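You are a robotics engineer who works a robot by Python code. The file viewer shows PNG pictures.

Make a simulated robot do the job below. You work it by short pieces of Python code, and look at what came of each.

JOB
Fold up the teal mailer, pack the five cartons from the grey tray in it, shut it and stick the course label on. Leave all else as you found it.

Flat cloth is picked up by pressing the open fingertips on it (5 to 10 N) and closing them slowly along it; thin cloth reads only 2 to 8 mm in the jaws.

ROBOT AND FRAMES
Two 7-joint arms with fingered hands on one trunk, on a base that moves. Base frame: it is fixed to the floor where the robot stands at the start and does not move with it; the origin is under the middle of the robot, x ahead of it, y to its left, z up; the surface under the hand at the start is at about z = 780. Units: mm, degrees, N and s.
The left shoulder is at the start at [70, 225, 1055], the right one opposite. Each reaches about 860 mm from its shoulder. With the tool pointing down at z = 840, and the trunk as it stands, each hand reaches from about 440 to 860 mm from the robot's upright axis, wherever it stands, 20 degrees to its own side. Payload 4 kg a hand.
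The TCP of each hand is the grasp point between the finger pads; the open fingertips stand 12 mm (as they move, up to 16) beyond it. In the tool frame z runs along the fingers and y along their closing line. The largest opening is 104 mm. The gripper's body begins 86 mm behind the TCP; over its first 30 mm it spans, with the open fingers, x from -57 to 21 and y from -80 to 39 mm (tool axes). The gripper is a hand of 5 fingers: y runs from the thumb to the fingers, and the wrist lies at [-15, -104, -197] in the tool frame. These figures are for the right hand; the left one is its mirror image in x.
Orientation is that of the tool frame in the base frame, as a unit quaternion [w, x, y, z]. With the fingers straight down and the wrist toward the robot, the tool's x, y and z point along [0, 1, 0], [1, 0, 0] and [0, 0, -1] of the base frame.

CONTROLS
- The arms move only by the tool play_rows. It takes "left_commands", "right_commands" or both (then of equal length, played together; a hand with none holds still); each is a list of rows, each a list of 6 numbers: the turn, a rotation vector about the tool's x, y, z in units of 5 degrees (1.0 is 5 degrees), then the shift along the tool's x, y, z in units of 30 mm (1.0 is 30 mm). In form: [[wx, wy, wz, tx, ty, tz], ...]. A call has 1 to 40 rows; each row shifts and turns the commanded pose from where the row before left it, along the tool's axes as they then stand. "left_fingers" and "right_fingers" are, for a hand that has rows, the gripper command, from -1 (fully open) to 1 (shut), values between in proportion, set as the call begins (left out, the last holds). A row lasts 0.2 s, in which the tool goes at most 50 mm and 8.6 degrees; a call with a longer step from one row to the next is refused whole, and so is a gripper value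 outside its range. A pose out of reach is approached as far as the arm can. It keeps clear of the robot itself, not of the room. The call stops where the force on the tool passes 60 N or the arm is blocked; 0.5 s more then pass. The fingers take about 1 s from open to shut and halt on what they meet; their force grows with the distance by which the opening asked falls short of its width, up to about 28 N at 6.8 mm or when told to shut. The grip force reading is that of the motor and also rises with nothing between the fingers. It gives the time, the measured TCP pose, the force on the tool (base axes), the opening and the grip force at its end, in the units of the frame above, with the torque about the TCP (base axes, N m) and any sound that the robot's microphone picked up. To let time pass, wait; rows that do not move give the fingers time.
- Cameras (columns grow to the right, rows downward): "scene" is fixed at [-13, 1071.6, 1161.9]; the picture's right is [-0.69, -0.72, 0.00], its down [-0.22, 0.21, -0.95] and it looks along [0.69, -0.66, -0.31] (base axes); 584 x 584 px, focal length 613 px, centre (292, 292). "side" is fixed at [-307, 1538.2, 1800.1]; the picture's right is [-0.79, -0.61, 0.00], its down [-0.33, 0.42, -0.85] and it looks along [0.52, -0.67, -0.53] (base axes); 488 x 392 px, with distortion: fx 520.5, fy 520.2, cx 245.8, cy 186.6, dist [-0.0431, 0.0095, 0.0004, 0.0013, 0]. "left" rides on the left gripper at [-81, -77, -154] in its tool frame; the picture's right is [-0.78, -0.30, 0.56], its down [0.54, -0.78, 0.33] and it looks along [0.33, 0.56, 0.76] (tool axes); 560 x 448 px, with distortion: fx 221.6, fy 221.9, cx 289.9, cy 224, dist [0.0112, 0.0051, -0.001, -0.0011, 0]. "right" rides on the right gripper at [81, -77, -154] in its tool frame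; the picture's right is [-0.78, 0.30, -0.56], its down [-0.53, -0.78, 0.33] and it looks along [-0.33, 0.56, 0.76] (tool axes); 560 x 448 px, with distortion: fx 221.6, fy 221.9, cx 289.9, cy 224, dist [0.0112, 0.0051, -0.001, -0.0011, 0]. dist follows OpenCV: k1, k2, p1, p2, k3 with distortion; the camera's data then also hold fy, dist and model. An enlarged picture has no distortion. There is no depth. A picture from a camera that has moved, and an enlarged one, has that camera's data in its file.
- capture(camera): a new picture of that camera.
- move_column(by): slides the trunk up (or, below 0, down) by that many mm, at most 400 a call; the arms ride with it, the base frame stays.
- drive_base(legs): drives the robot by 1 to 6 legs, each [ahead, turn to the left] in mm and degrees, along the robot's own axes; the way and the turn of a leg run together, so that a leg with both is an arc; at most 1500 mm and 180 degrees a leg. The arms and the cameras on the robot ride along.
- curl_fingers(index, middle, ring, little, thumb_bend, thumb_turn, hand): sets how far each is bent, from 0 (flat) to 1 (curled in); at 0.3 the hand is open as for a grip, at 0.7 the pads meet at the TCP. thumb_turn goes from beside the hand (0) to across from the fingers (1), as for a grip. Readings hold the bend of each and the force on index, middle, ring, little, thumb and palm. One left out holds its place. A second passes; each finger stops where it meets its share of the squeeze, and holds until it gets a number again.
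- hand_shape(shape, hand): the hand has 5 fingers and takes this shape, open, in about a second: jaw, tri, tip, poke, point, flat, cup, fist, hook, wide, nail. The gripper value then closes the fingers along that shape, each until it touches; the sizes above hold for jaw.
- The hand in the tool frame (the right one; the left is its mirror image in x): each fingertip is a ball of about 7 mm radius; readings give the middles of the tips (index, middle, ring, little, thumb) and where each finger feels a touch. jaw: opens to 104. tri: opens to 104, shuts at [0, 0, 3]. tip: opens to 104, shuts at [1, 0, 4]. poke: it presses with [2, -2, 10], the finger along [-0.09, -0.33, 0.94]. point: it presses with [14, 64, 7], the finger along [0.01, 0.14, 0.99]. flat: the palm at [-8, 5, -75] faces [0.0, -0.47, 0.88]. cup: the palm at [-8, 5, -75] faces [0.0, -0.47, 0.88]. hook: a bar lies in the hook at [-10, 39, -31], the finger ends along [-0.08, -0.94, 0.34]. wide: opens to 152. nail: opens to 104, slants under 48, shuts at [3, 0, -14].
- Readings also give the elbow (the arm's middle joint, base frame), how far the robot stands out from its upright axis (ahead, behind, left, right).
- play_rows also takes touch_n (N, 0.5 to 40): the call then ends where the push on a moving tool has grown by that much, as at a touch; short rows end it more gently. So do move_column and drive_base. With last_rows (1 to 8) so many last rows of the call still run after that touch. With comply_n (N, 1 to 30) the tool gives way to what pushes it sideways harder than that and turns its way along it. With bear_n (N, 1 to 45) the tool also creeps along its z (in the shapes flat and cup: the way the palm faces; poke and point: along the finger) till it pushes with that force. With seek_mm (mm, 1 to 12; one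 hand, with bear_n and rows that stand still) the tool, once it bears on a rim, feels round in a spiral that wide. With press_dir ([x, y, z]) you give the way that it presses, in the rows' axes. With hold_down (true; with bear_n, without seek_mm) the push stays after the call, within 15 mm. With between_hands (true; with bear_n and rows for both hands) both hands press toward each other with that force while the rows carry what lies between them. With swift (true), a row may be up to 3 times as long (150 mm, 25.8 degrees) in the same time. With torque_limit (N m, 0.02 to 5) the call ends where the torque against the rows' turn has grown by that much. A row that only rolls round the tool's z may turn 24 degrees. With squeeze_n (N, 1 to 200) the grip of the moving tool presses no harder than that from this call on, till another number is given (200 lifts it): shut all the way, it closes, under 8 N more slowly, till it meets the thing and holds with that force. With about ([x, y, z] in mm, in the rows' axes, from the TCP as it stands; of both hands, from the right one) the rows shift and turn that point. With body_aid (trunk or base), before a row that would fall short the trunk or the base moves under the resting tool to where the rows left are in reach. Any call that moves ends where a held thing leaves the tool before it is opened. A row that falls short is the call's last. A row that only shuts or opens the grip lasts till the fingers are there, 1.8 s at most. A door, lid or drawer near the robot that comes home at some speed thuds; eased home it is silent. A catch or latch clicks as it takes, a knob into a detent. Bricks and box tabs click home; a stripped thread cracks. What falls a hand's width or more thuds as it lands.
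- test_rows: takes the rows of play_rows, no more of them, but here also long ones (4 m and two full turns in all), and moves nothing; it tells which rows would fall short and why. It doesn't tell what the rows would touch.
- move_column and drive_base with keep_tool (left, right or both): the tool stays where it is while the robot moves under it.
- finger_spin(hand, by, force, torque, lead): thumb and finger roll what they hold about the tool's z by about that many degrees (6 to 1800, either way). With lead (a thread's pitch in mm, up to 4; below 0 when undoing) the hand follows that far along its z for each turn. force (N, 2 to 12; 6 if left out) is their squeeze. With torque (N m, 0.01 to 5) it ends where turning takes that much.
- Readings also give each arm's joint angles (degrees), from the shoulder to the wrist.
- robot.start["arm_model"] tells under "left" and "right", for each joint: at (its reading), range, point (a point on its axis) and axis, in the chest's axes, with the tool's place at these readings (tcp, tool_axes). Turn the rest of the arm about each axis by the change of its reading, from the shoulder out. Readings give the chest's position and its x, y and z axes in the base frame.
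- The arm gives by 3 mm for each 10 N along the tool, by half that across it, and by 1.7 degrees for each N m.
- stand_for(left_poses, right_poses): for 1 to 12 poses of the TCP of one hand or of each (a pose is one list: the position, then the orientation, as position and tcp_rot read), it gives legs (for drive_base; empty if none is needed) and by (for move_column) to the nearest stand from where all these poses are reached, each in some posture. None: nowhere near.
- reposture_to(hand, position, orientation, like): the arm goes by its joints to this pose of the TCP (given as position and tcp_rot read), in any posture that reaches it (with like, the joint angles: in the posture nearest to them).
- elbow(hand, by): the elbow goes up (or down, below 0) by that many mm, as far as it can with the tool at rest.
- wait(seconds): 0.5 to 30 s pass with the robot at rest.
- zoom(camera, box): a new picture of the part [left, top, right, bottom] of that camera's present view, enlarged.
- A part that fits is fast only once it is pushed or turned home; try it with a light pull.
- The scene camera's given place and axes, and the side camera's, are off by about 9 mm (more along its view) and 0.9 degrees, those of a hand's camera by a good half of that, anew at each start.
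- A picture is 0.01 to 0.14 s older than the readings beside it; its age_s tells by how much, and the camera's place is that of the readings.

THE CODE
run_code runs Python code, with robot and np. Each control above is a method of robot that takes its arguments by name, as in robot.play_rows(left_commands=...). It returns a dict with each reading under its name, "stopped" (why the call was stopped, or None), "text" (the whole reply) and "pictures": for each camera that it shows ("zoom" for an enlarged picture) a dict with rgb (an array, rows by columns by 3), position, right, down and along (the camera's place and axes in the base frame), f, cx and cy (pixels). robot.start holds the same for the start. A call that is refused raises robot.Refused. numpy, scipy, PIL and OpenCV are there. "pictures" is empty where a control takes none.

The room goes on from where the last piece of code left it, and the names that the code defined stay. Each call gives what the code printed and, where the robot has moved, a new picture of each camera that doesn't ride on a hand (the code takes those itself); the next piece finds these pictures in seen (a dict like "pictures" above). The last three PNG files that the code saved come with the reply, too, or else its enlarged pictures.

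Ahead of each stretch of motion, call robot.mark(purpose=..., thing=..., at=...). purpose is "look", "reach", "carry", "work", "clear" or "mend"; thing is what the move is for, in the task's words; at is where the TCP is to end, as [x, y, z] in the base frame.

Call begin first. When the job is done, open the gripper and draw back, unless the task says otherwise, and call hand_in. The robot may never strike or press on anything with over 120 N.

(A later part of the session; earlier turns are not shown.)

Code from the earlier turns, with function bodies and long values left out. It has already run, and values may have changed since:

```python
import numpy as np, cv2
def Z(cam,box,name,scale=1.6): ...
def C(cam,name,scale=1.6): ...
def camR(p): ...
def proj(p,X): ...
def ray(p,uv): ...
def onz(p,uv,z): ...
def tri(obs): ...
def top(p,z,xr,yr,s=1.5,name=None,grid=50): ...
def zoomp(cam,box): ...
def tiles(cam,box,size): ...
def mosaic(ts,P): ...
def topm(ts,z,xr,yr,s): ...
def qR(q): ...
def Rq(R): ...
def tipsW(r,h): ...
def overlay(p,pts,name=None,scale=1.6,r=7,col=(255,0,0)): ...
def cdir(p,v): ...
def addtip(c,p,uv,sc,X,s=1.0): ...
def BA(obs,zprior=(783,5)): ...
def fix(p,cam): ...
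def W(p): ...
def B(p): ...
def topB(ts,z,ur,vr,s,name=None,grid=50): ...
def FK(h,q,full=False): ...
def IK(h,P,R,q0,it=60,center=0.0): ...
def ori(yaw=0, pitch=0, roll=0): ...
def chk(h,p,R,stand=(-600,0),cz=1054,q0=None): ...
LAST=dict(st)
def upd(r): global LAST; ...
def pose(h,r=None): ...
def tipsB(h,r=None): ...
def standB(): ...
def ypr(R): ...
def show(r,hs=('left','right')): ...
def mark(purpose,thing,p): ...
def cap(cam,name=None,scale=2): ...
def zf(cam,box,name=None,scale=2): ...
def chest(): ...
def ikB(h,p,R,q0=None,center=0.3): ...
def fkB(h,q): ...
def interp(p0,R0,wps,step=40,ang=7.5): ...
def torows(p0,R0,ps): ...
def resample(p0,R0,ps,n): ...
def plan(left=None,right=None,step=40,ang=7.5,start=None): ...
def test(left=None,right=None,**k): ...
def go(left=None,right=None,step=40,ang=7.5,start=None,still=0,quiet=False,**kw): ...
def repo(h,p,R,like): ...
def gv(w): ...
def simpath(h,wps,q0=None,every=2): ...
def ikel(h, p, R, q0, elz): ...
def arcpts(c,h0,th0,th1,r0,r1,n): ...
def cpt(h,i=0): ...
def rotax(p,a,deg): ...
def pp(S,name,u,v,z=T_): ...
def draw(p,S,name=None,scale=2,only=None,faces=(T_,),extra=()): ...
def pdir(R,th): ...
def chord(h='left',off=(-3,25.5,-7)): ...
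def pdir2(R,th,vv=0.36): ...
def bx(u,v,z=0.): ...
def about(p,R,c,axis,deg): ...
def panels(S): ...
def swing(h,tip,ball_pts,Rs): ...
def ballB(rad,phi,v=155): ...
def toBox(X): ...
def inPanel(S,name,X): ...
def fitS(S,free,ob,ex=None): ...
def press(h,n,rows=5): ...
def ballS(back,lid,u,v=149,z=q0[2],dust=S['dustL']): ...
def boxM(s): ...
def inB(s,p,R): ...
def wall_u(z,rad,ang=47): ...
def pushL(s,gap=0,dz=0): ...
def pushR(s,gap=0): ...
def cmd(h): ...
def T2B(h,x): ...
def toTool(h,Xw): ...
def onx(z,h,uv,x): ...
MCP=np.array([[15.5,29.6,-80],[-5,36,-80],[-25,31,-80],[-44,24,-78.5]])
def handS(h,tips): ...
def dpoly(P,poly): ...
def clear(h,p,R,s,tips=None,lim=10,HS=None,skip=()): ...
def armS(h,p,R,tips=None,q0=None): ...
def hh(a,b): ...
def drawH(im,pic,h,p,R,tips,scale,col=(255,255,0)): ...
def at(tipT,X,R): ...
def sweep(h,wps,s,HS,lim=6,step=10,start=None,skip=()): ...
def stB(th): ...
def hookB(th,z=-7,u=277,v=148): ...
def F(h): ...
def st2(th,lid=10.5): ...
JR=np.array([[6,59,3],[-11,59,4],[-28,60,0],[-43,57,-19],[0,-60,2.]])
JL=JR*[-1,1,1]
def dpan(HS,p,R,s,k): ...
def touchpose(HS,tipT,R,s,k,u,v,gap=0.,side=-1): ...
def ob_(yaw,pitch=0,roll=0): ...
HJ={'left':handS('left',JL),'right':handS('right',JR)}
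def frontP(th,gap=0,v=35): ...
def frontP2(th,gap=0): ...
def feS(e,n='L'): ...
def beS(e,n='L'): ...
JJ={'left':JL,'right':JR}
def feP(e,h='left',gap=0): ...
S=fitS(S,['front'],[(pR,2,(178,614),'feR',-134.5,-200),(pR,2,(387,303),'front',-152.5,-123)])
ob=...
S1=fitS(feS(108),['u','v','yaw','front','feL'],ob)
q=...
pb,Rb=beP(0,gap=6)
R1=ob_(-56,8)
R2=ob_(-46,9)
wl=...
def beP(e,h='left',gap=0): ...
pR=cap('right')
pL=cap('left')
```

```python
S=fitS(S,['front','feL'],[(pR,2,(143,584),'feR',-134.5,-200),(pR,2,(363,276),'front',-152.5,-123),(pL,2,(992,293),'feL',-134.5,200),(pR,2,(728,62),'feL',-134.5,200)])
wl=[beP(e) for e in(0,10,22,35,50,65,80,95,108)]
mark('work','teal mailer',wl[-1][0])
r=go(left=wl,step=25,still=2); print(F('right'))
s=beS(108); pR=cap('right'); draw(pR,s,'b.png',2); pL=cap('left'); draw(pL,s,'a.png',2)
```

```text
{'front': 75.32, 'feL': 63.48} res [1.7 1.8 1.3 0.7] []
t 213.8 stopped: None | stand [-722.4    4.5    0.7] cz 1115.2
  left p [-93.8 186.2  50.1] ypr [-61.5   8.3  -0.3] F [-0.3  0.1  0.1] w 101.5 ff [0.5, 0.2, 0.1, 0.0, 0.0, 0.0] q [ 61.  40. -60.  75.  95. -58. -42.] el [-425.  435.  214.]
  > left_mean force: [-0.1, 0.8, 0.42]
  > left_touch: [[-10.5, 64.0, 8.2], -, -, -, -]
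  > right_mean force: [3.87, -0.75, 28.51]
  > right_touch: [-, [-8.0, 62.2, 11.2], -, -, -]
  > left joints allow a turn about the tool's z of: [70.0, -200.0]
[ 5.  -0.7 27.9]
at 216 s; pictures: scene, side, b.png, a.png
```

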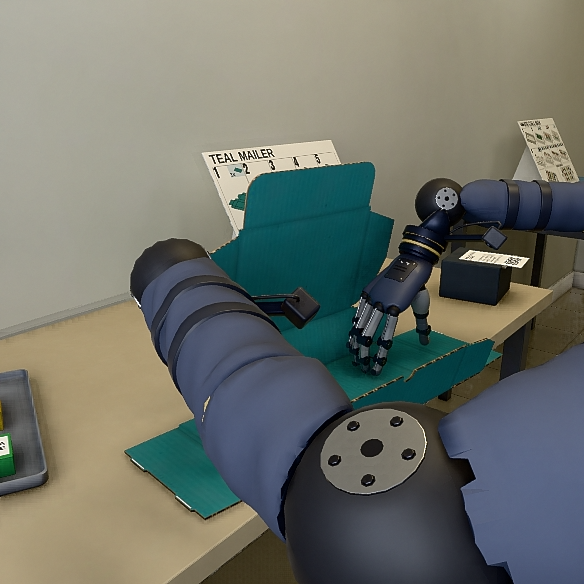

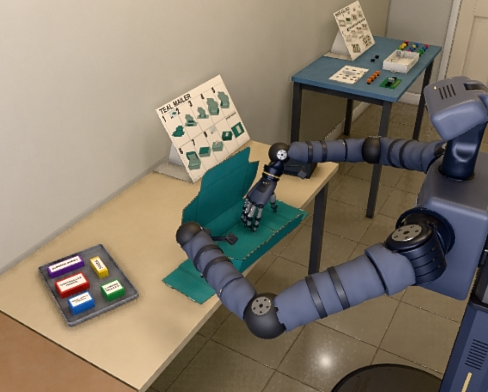

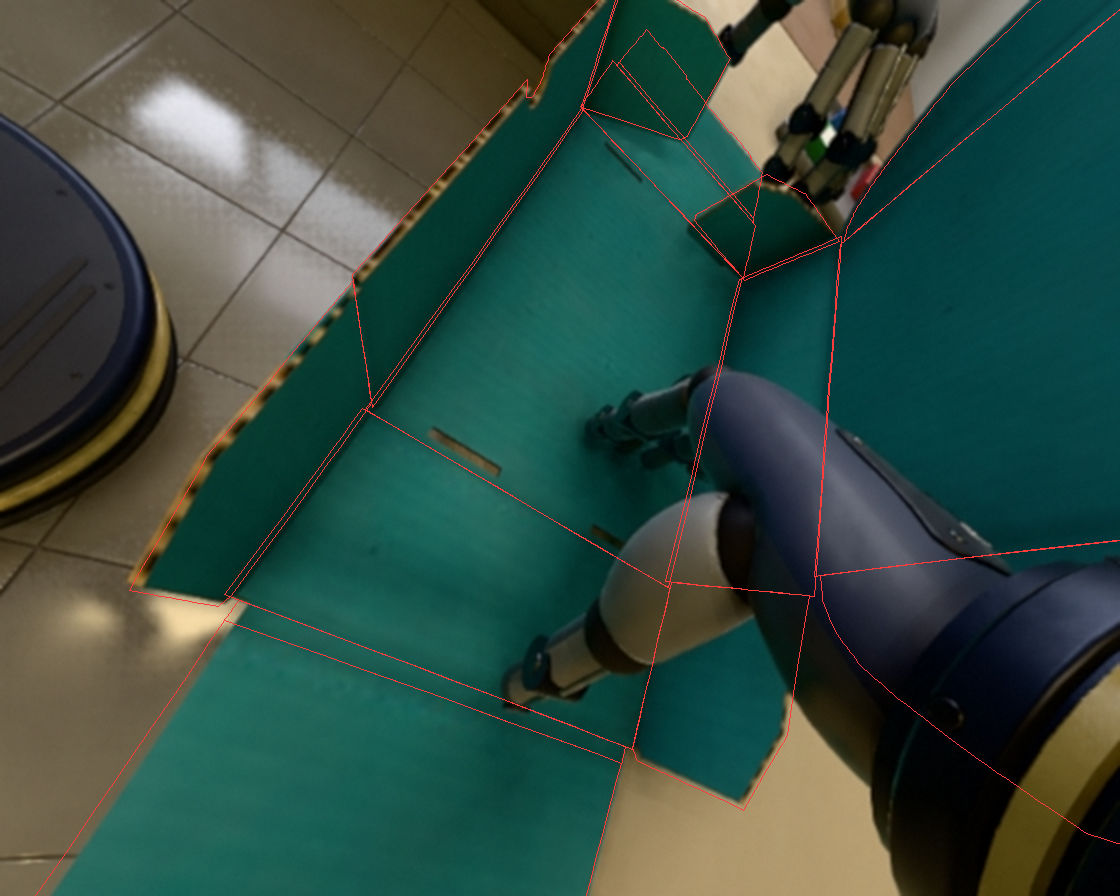

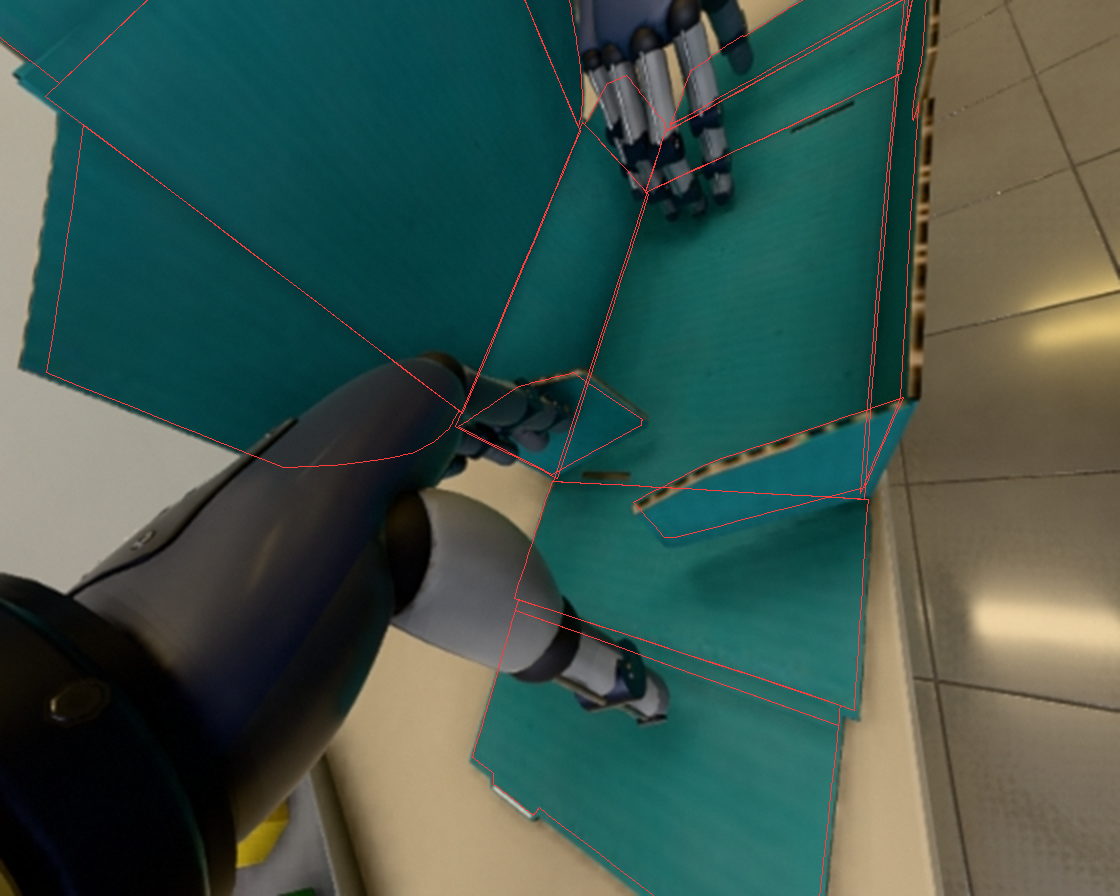

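```python
S.update(beL=62,front=74.5,back=77,u=-121.5,yaw=-7.3)
holdL=at(JL[1],bx(6,66,13),ob_(-86,-9))
Sup={**S,'front':90,'back':90}
for s in(S,Sup): print(clear('left',*holdL,s,HS=HJ['left'],lim=16,skip=('mT','iT','rT','m3','i3')))
print(ikB('left',*holdL,center=.05)[:3])
wl=[beP(92),at(JL[0],bx(22,140,78),ob_(-62,4)),at(JL[0],bx(10,128,100),ob_(-72,-2)),at(JL[1],bx(8,84,88),ob_(-84,-7)),at(JL[1],bx(6,68,45),holdL[1]),(holdL[0]+[0,0,2],holdL[1])]
sweep('left',wl[2:],S,HJ['left'],lim=12,start=wl[1])
print(min(hh(armS('left',*w,tips=JL),armS('right',*pose('right'))) for w in wl))
print(robot.test_rows(**plan(left=wl,step=300,ang=60))['text'])
```

```text
{'t2>feL': 5.2, 't1>feL': 11.7, 'r3>base': 13.1, 'r3>table': 15.9}
{'flange>dustL': -17.1, 't2>feL': 1.5, 'palm>dustL': 3.9, 'palm>lid': 9.3, 'flange>lid': 12.0, 'r3>base': 13.1, 'tT>feL': 15.2, 'r3>table': 15.9}
(array([ 69.7,  26. , -68.9,  61.1,  93.6, -78.6, -64.6]), np.float64(0.0007080484422207573), np.float64(0.0006560362320295797))
left sweep {'mT>base': (5.2, '17/17'), 't2>feL': (5.7, '17/17'), 'iT>base': (6.2, '17/17'), 'rT>beL': (7.1, '1/17'), 'mT>table': (8.0, '17/17'), 'rT>base': (9.0, '17/17'), 'iT>table': (9.0, '17/17'), 'mT>beL': (9.3, '1/17'), 'palm>dustL': (10.5, '3/17'), 'm3>base': (10.8, '17/17'), 'rT>table': (11.8, '17/17')}
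(104, 'm1', 'm1')
every row is in reach
left fingertips at the last pose, as now bent (base frame): [[462.0, 593.0, 795.0], [478.0, 592.0, 794.0], [494.0, 591.0, 798.0], [510.0, 592.0, 817.0], [460.0, 708.0, 815.0]]
at 218 s; pictures: scene, side
```

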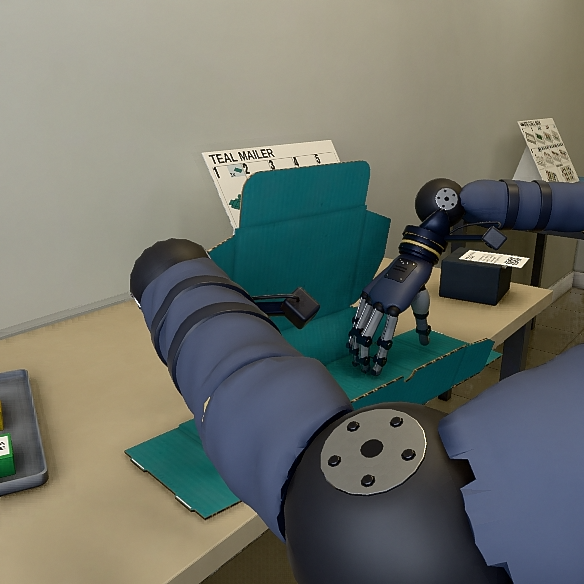

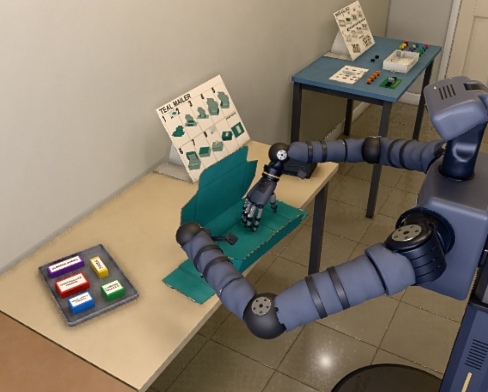

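```python
JS=np.array([[6,7,4],[-11,7,4],[-27,8,0],[-42,10,-12],[0,-8,3.]])
def jawT(h,w):
    f=w/104; T=JS+(JR-JS)*f; C=np.r_[MCP,[[5,-28,-92]]]
    L=np.linalg.norm((JS-C)[:,1:],axis=1)*(1-f)+np.linalg.norm((JR-C)[:,1:],axis=1)*f
    T[:,2]=C[:,2]+np.sqrt(L**2-(T[:,1]-C[:,1])**2)
    return T*([-1,1,1] if h=='left' else 1)
T75=jawT('left',75); H75=handS('left',T75); print(T75)
holdL=at(T75[1],bx(12,32,14),ob_(-60,-7))
for s in(S,Sup): print(clear('left',*holdL,s,HS=H75,lim=20,skip=('mT','iT','rT','m3','i3','r3')))
print(ikB('left',*holdL,center=.05)[:3],hh(armS('left',*holdL,tips=T75),armS('right',*pose('right'))))
wl=[beP(92),at(JL[0],bx(20,140,80),ob_(-58,4)),at(JL[0],bx(8,118,104),ob_(-58,-2)),at(T75[1],bx(10,50,96),ob_(-60,-6)),at(T75[1],bx(12,34,55),holdL[1]),(holdL[0]+[0,0,1],holdL[1])]
sweep('left',wl[2:],S,H75,lim=12,start=wl[1]); sweep('left',wl[2:4],S,HJ['left'],lim=12,start=wl[1])
print(robot.test_rows(**plan(left=wl,step=300,ang=60))['text'])
```

```text
[[ -6.   44.5   6.5]
 [ 11.   44.5   7.2]
 [ 27.7  45.5   3.3]
 [ 42.7  43.9 -13.5]
 [ -0.  -45.5   5.1]]
{'tT>base': 15.9, 'm2>base': 16.8, 'tT>table': 18.7, 'm2>table': 19.6}
{'flange>lid': 13.9, 'flange>dustL': 14.2, 'tT>base': 15.9, 'palm>lid': 15.9, 'flange>tuck': 15.9, 'm2>base': 16.8, 'wrist>tuck': 17.0, 'l1>lid': 18.5, 'tT>table': 18.7, 'm2>table': 19.6}
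(array([ 67.7,  28.7, -72. ,  77.9,  81.7, -64.7, -24.6]), np.float64(0.000258827480446924), np.float64(0.0002719622327776247)) (65, 'm1', 'm1')
left sweep {'mT>base': (5.2, '23/23'), 'iT>base': (5.9, '23/23'), 'mT>beL': (6.1, '1/23'), 'mT>table': (8.0, '23/23'), 'iT>table': (8.7, '23/23'), 'rT>base': (8.9, '23/23'), 'rT>beL': (9.6, '1/23'), 'm3>base': (10.4, '23/23'), 'm3>beL': (11.5, '1/23'), 'rT>table': (11.7, '23/23')}
left sweep {'rT>beL': (8.6, '1/13'), 'mT>beL': (10.4, '1/13')}
every row is in reach
left fingertips at the last pose, as now bent (base frame): [[477.0, 537.0, 796.0], [491.0, 545.0, 795.0], [506.0, 552.0, 799.0], [519.0, 560.0, 818.0], [423.0, 642.0, 812.0]]
at 221 s; pictures: scene, side
```

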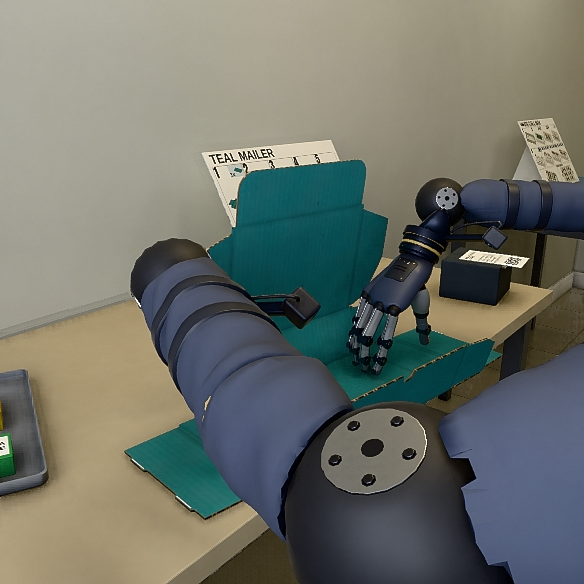

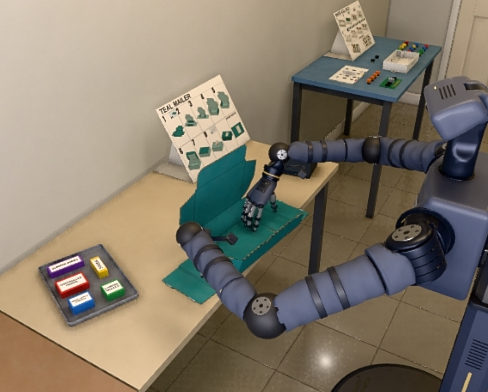

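```python
pe,Re=feP(0,'right',gap=8); pc,Rc=cmd('right'); pr,Rr=pose('right')
wr=[(pr+[0,0,8],Rc),at(JR[1],bx(5,-100,65),ob_(75,-4)),at(JR[1],bx(-55,-140,106),ob_(55,2)),at(JR[1],bx(-122,-163,100),ob_(32,8)),at(JR[1],bx(-126,-166,62),Re),(pe,Re)]
sweep('right',wr[1:],S,HJ['right'],lim=10,start=wr[0])
a=plan(left=wl,right=wr,step=28,start={'right':(pc,Rc)}); t=robot.test_rows(**a)['text']; print(len(a['left_commands']),t[:150])
if t.startswith('every'):
    mark('reach','teal mailer',pe)
    r=go(left=wl,right=wr,step=28,start={'right':(pc,Rc)},left_fingers=gv(75))
    mark('work','teal mailer',holdL[0])
    r=press('left',27,6)
    print(LAST['left_fingertips'])
    pR=cap('right'); draw(pR,S,'b.png',2); pL=cap('left'); draw(pL,S,'a.png',2)
```

```text
right sweep {'r3>feR': (8.0, '33/33'), 'r2>feR': (8.0, '33/33'), 'lT>feR': (9.2, '33/33'), 'flange>dustR': (9.7, '1/33')}
15 right hand would fall short: row 12, 13, 14 (row 12: joint 4 at its end (1 is at the shoulder); short by 10.0 mm and 3.0 degrees; another posture of t
at 224 s; pictures: scene, side
```

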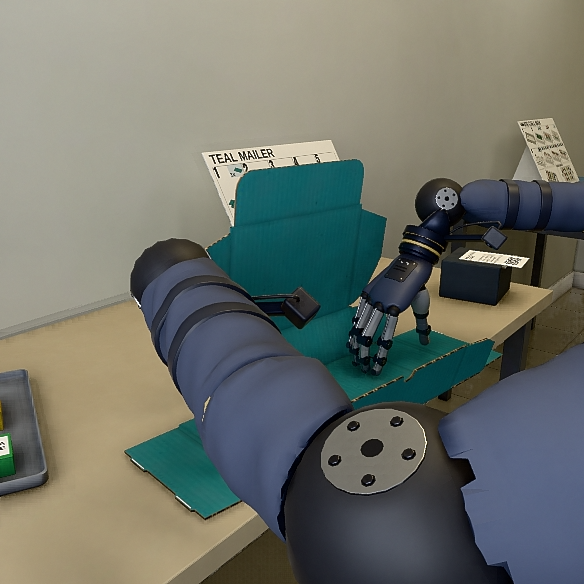

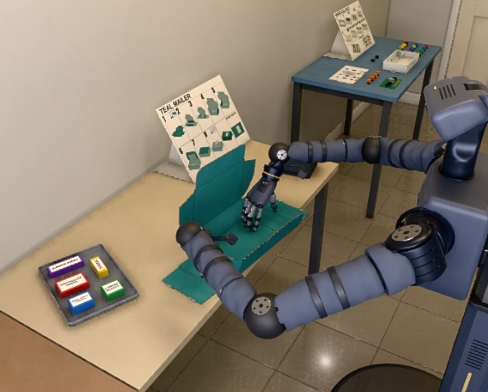

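```python
pR=cap('right'); draw(pR,S,'c.png',2)
pb,Rb=beP(0,'right',gap=7)
wr=[(pr+[0,0,6],Rc),at(JR[0],bx(15,-150,40),ob_(70,0)),at(JR[0],bx(45,-218,50),ob_(56,6)),at(JR[0],bx(92,-226,50),ob_(46,9)),at(JR[0],bx(114,-208,42),Rb),(pb,Rb)]
sweep('right',wr[1:],S,HJ['right'],lim=10,start=wr[0])
a=plan(left=wl,right=wr,step=26,start={'right':(pc,Rc)}); t=robot.test_rows(**a)['text']; print(len(a['left_commands']),t[:150])
if t.startswith('every'):
    mark('reach','teal mailer',pb)
    r=go(left=wl,right=wr,step=26,start={'right':(pc,Rc)},left_fingers=gv(75))
    mark('work','teal mailer',holdL[0])
    r=press('left',27,6)
    print(LAST['left_fingertips'])
    pR=cap('right'); draw(pR,S,'b.png',2); pL=cap('left'); draw(pL,S,'a.png',2)
```

```text
right sweep {'mT>base': (4.9, '1/25'), 'tT>inR': (5.8, '25/25'), 'iT>base': (6.0, '1/25'), 'i2>beR': (7.0, '25/25'), 'mT>table': (7.7, '1/25'), 'flange>dustR': (8.6, '1/25'), 'tT>table': (8.6, '25/25'), 'rT>base': (8.7, '1/25'), 'iT>table': (8.8, '1/25'), 'i3>beR': (9.6, '23/25')}
13 every row is in reach
left fingertips at the last pose, as now bent (base frame): [[475.0, 539.0, 796.0], [491.0, 545.0, 795.0], [506.0, 552.0, 799.0]
t 231.2 stopped: None | stand [-722.4    4.5    0.7] cz 1113.9
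  left p [-132.6   90.1   26.6] ypr [-67.5  -7.3   0.4] F [ 0.7 -0.3  0.5] w 74.1 ff [0.1, 0.1, 0.0, 0.1, 0.0, 0.0] q [ 67.  29. -71.  79.  80. -66. -24.] el [-381.  378.  226.]
  right p [ -73.1 -213.5   29.2] ypr [34.6 10.3 -0.4] F [-0.  -1.1  0.4] w 98.0 ff [0.0, 0.0, 0.0, 0.1, 0.0, 0.0] q [ 58.  49. -64.  85.  71. -41.  -3.] el [-451. -454.  219.]
  > left joints allow a turn about the tool's z of: [70.0, -180.0]
  > right joints allow a turn about the tool's z of: [180.0, -90.0]
t 233.3 stopped: None | stand [-722.4    4.5    0.7] cz 1114.8
  left p [-133.1   91.2   17.6] ypr [-67.6  -4.5   0.8] F [-2.2  2.9 25.6] w 74.6 ff [18.0, 8.0, 0.1, 0.0, 0.1, 0.1] q [ 65.  30. -70.  79.  80. -63. -26.] el [-389.  381.  214.]
  > left_mean force: [-1.32, 1.23, 15.36]
  > left_touch: [[-9.5, 47.0, 11.3], [7.2, 44.2, 12.3], -, -, -]
  > right_mean force: [-0.17, -0.1, -0.02]
  > left joints allow a turn about the tool's z of: [70.0, -180.0]
[[-6.4, 44.4, 4.3], [11.3, 42.7, 3.8], [27.5, 45.9, -0.4], [43.1, 45.4, -13.3], [-0.3, -44.8, 3.1]]
at 235 s; pictures: scene, side, c.png, b.png, a.png
```

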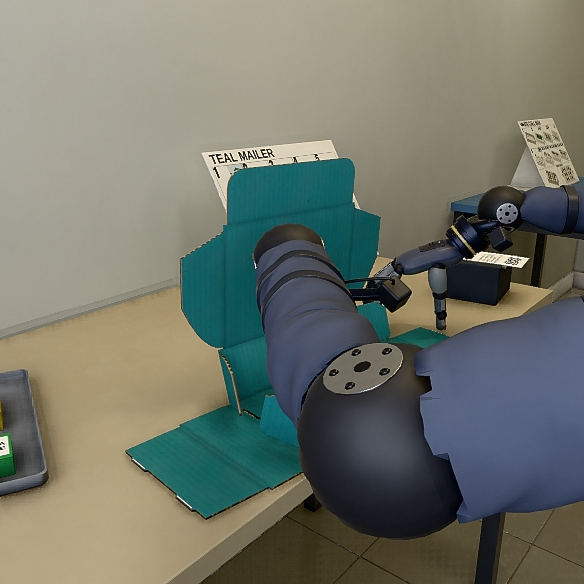

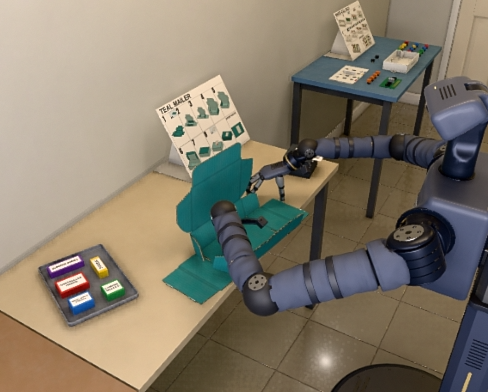

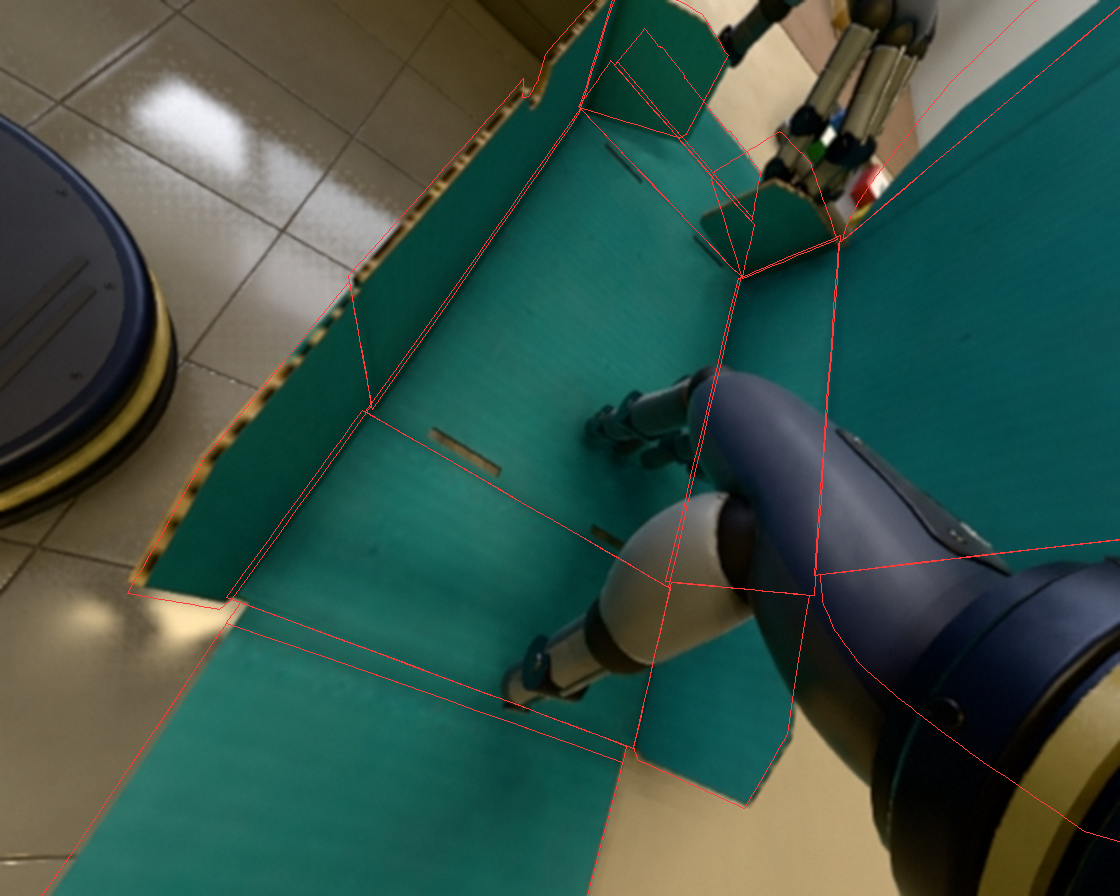

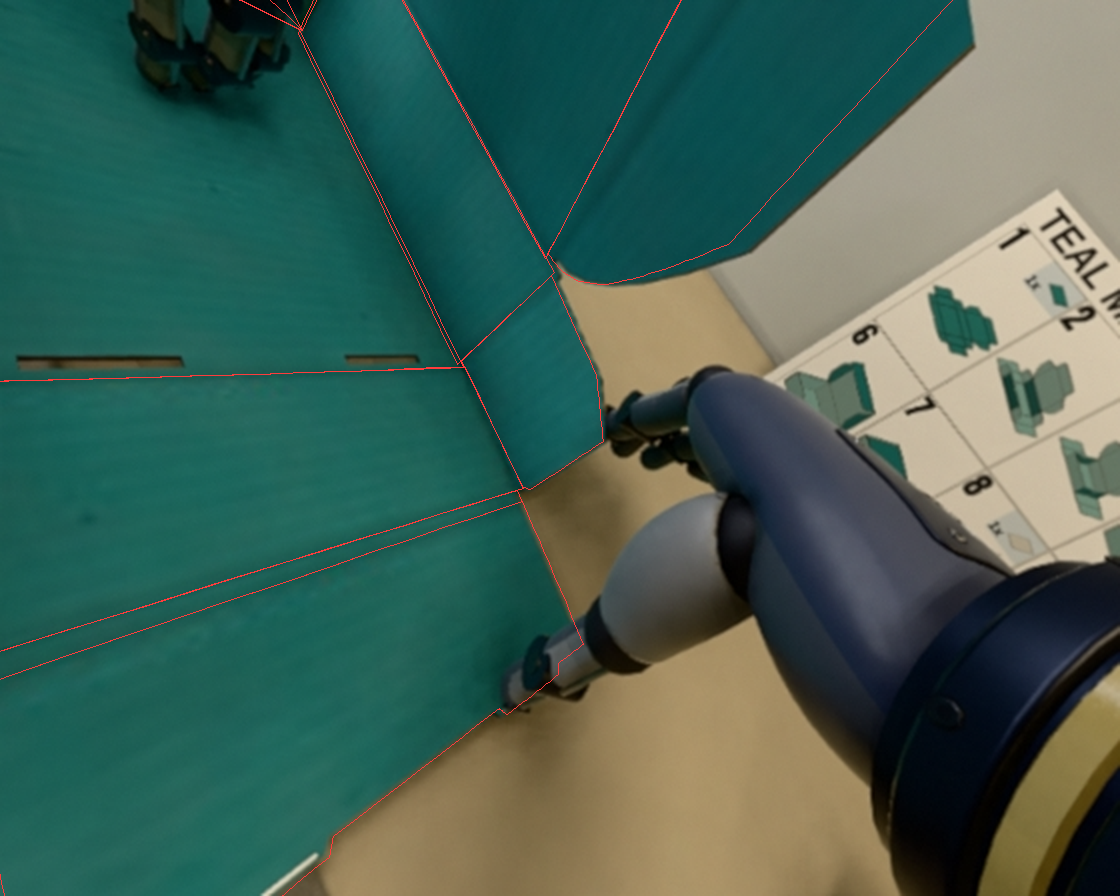

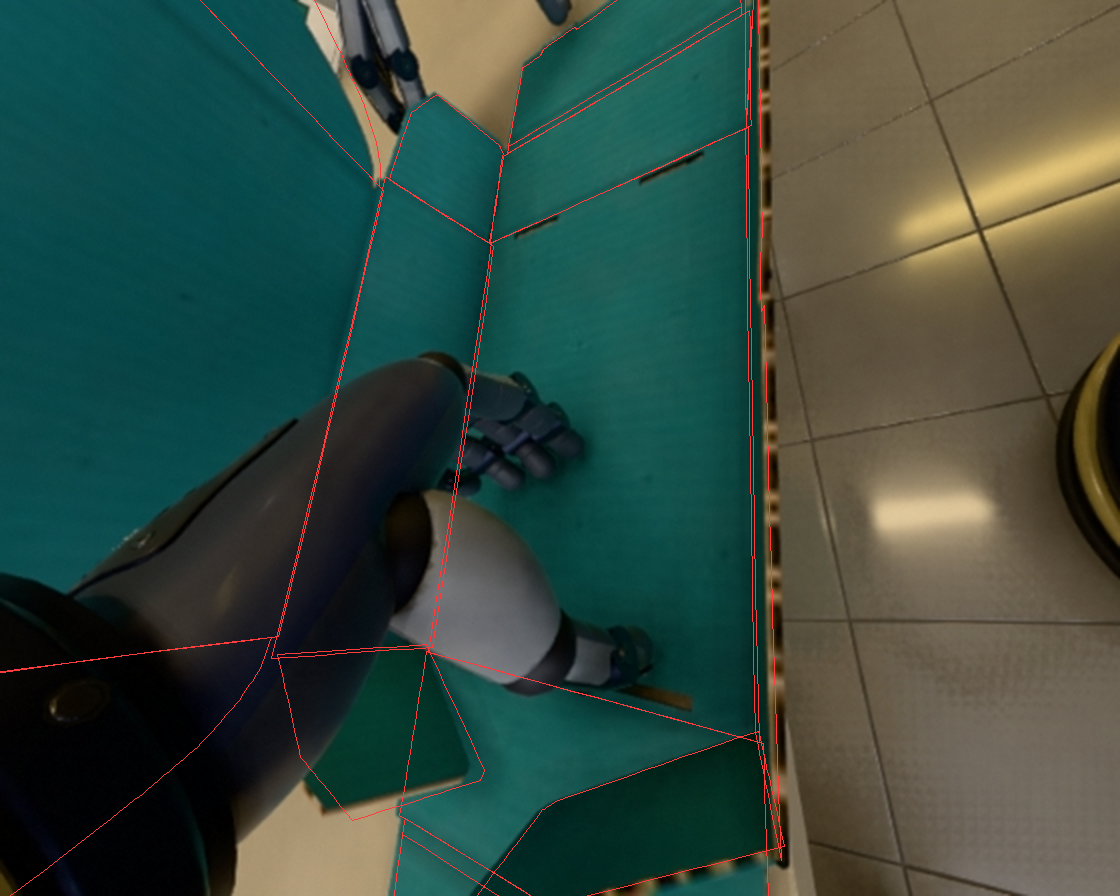

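```python
ob=[(pR,2,(974,46),'dustR',283,-176.5),(pR,2,(752,252),'dustR',222,-176.5),(pR,2,(559,272),'back',152.2,-123),(pR,2,(603,442),'beR',134.2,-200),(pL,2,(382,180),'back',152.2,-123),(pL,2,(322,808),'beL',134.2,200),(pL,2,(466,778),'beL',86,200),
(pR,2,(17,356),'base',-60,-117),(pR,2,(419,362),'base',60,-121),(pL,2,(692,710),'base',-60,121)]
S=fitS({**S,'dustR':0},['u','v','yaw','back','lid','beL'],ob)
wr=[beP(e,'right') for e in(0,10,22,35,50,65,80,95,106)]
mark('work','teal mailer',wr[-1][0])
r=go(right=wr,step=25,still=1); print(F('left'))
s=beS(106,'R'); pR=cap('right'); draw(pR,s,'b.png',2); pL=cap('left'); draw(pL,s,'a.png',2)
```

```text
{'u': -121.55, 'v': 24.74, 'yaw': -7.95, 'back': 71.53, 'lid': 20.66, 'beL': 63.91} res [0.6 1.3 2.5 1.2 1.  1.4 1.  1.4 0.5 1.1] []
t 239.7 stopped: None | stand [-722.4    4.5    0.7] cz 1116.4
  right p [-131.8 -141.9   54.4] ypr [45.9  8.3 -0.1] F [-0.2 -0.6  0. ] w 98.5 ff [0.8, 0.1, 0.0, 0.0, 0.0, 0.0] q [ 60.  48. -66.  96.  72. -47.  -2.] el [-443. -449.  226.]
  > left_touch: [[-9.9, 48.5, 10.7], [7.7, 43.9, 12.1], -, -, -]
  > right_touch: [[9.5, 63.9, 5.9], -, -, -, -]
  > right joints allow a turn about the tool's z of: [170.0, -160.0]
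[-4.3  5.  27.5]
at 241 s; pictures: scene, side, b.png, a.png
```

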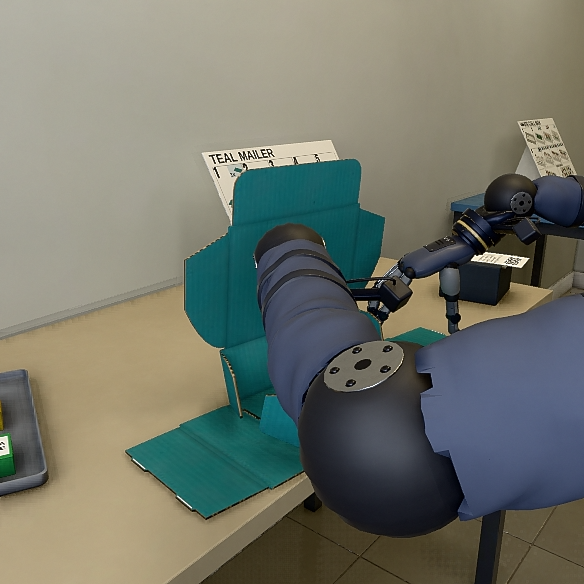

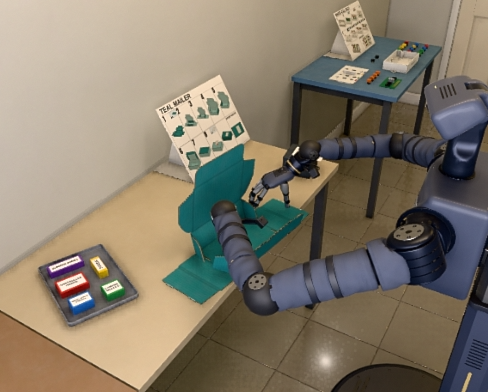

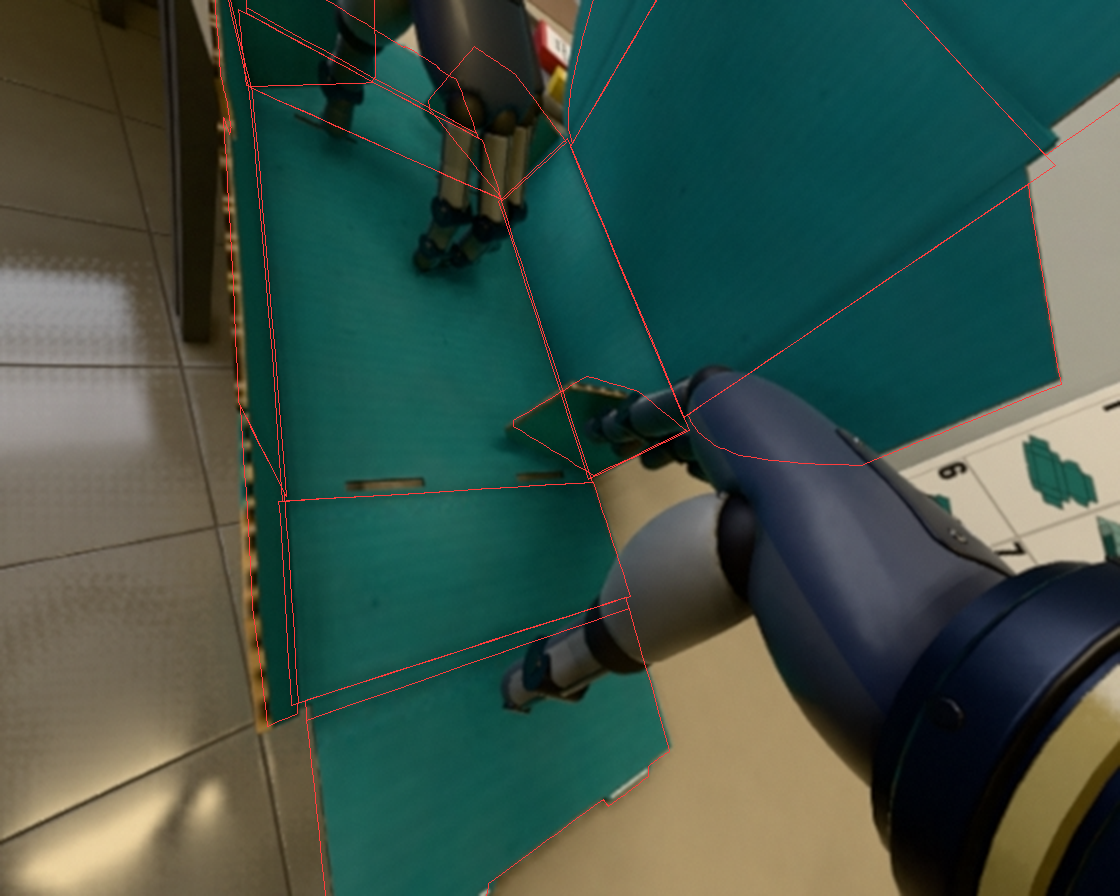

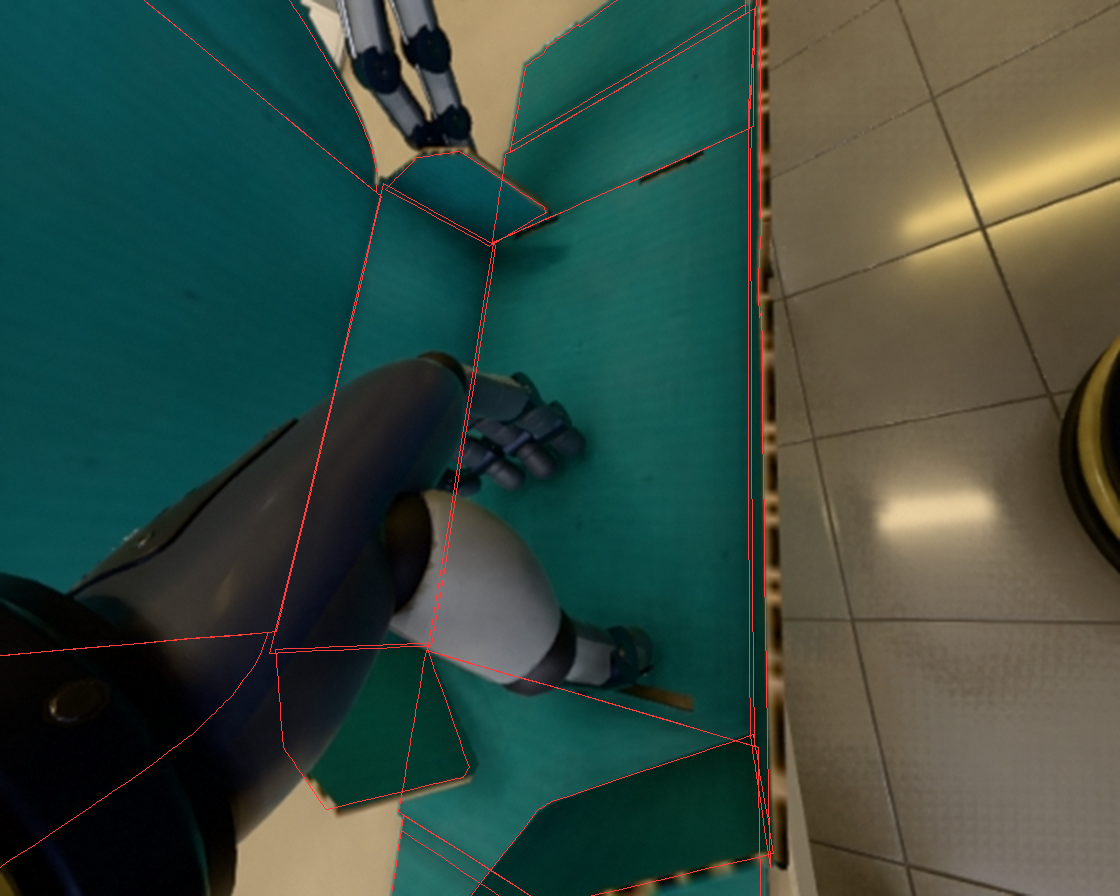

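```python
S['beR']=60
def feP(e,h='left',gap=0):
    n,sg=('L',1) if h=='left' else ('R',-1)
    R=ob_(-sg*np.interp(e,[0,108],[42,72]),np.interp(e,[0,108],[10,6]))
    return touchpose(HJ[h],JJ[h][1],R,feS(e,n),'fe'+n,-124,sg*np.interp(e,[0,108],[160,186]),gap)
pe,Re=feP(0,'right',gap=7)
w1=[beP(90,'right'),at(JR[0],bx(22,-165,56),ob_(54,8)),at(JR[0],bx(-20,-208,52),ob_(52,8)),at(JR[0],bx(-80,-224,44),ob_(48,9)),at(JR[0],bx(-135,-212,36),ob_(44,10)),(pe+[-8,-20,0],Re),(pe,Re)]
w2=[feP(e,'right') for e in(0,10,22,35,50,65,80,95,108)]
sweep('right',w1[2:],S,HJ['right'],lim=10,start=w1[1]); print([toBox(pe+Re@t).round() for t in JR])
print([dpan(HJ['right'],*w,feS(e,'R'),'feR')[1:] for w,e in zip(w2,(0,10,22,35,50,65,80,95,108))])
t=robot.test_rows(**plan(right=w1+w2,step=28))['text']; print(t[:200])
```

```text
right sweep {'lT>feR': (7.0, '29/29'), 'm2>beR': (8.1, '1/29'), 'm3>beR': (8.1, '1/29'), 'iT>beR': (8.5, '1/29'), 'l3>feR': (8.7, '29/29')}
[array([-141., -147.,   33.]), array([-129., -160.,   32.]), array([-118., -172.,   36.]), array([-112., -188.,   55.]), array([-224., -230.,   14.])]
[('lT', array([-141. , -187.8,   -7. ])), ('r2', array([-143.7, -176.3,   -7.5])), ('r2', array([-143.5, -180.6,   -7.5])), ('r2', array([-143.1, -185. ,   -7.4])), ('m2', array([-139.4, -172.2,   -7.5])), ('m2', array([-139.2, -177.4,   -7.5])), ('m2', array([-139. , -182.8,   -7.5])), ('iT', array([-129.2, -168.5,   -7. ])), ('iT', array([-129.3, -173. ,   -7. ]))]
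every row is in reach
right fingertips at the last pose, as now bent (base frame): [[426.0, 412.0, 840.0], [442.0, 407.0, 839.0], [458.0, 401.0, 843.0], [471.0, 392.0, 861.0], [394.0, 299.0, 829.0]]
at 241 s; pictures: scene, side
```

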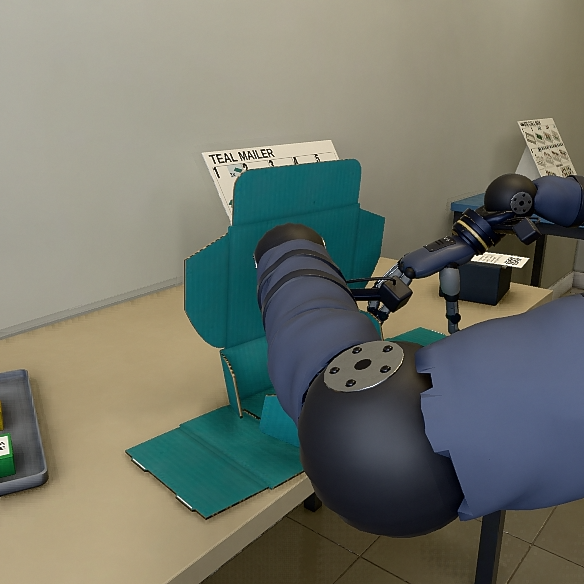

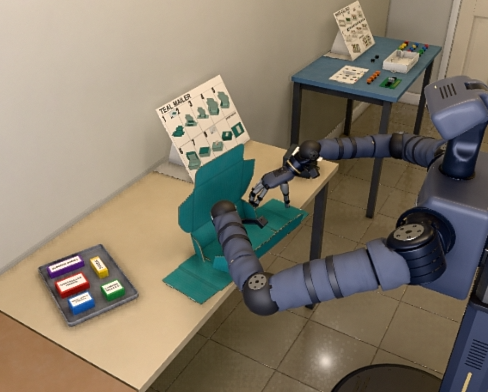

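```python
aL=armS('left',*pose('left')); d=min(hh(armS('right',*w,tips=JR),aL) for w in w1+w2); print(d)
if d[0]>20:
    mark('reach','teal mailer',pe)
    r=go(right=w1,step=28,quiet=True); print(r['stopped'],F('left'))
    if not r['stopped'] and F('left')[2]>18:
        mark('work','teal mailer',w2[-1][0])
        r=go(right=w2,step=25,still=1); print(F('left'))
s=feS(108,'R'); pR=cap('right'); draw(pR,s,'b.png',2); pL=cap('left'); draw(pL,s,'a.png',2)
```

```text
(119, 'm2', 'i1')
None [-4.4  5.7 27.2]
t 247.8 stopped: None | stand [-722.4    4.5    0.7] cz 1112.1
  right p [-204.9 -139.3   57.8] ypr [64.1  6.1  0.1] F [ 0.7 -2.4  0.5] w 97.7 ff [1.1, 0.1, 0.0, 0.0, 0.0, 0.1] q [ 61.  54. -68. 105.  88. -51. -22.] el [-464. -474.  238.]
  > left_touch: [-, [6.9, 45.3, 11.8], -, -, -]
  > right_touch: [[9.6, 64.9, 7.3], -, -, -, -]
  > right joints allow a turn about the tool's z of: [170.0, -160.0]
[-4.2  5.3 28. ]
at 248 s; pictures: scene, side, b.png, a.png
```

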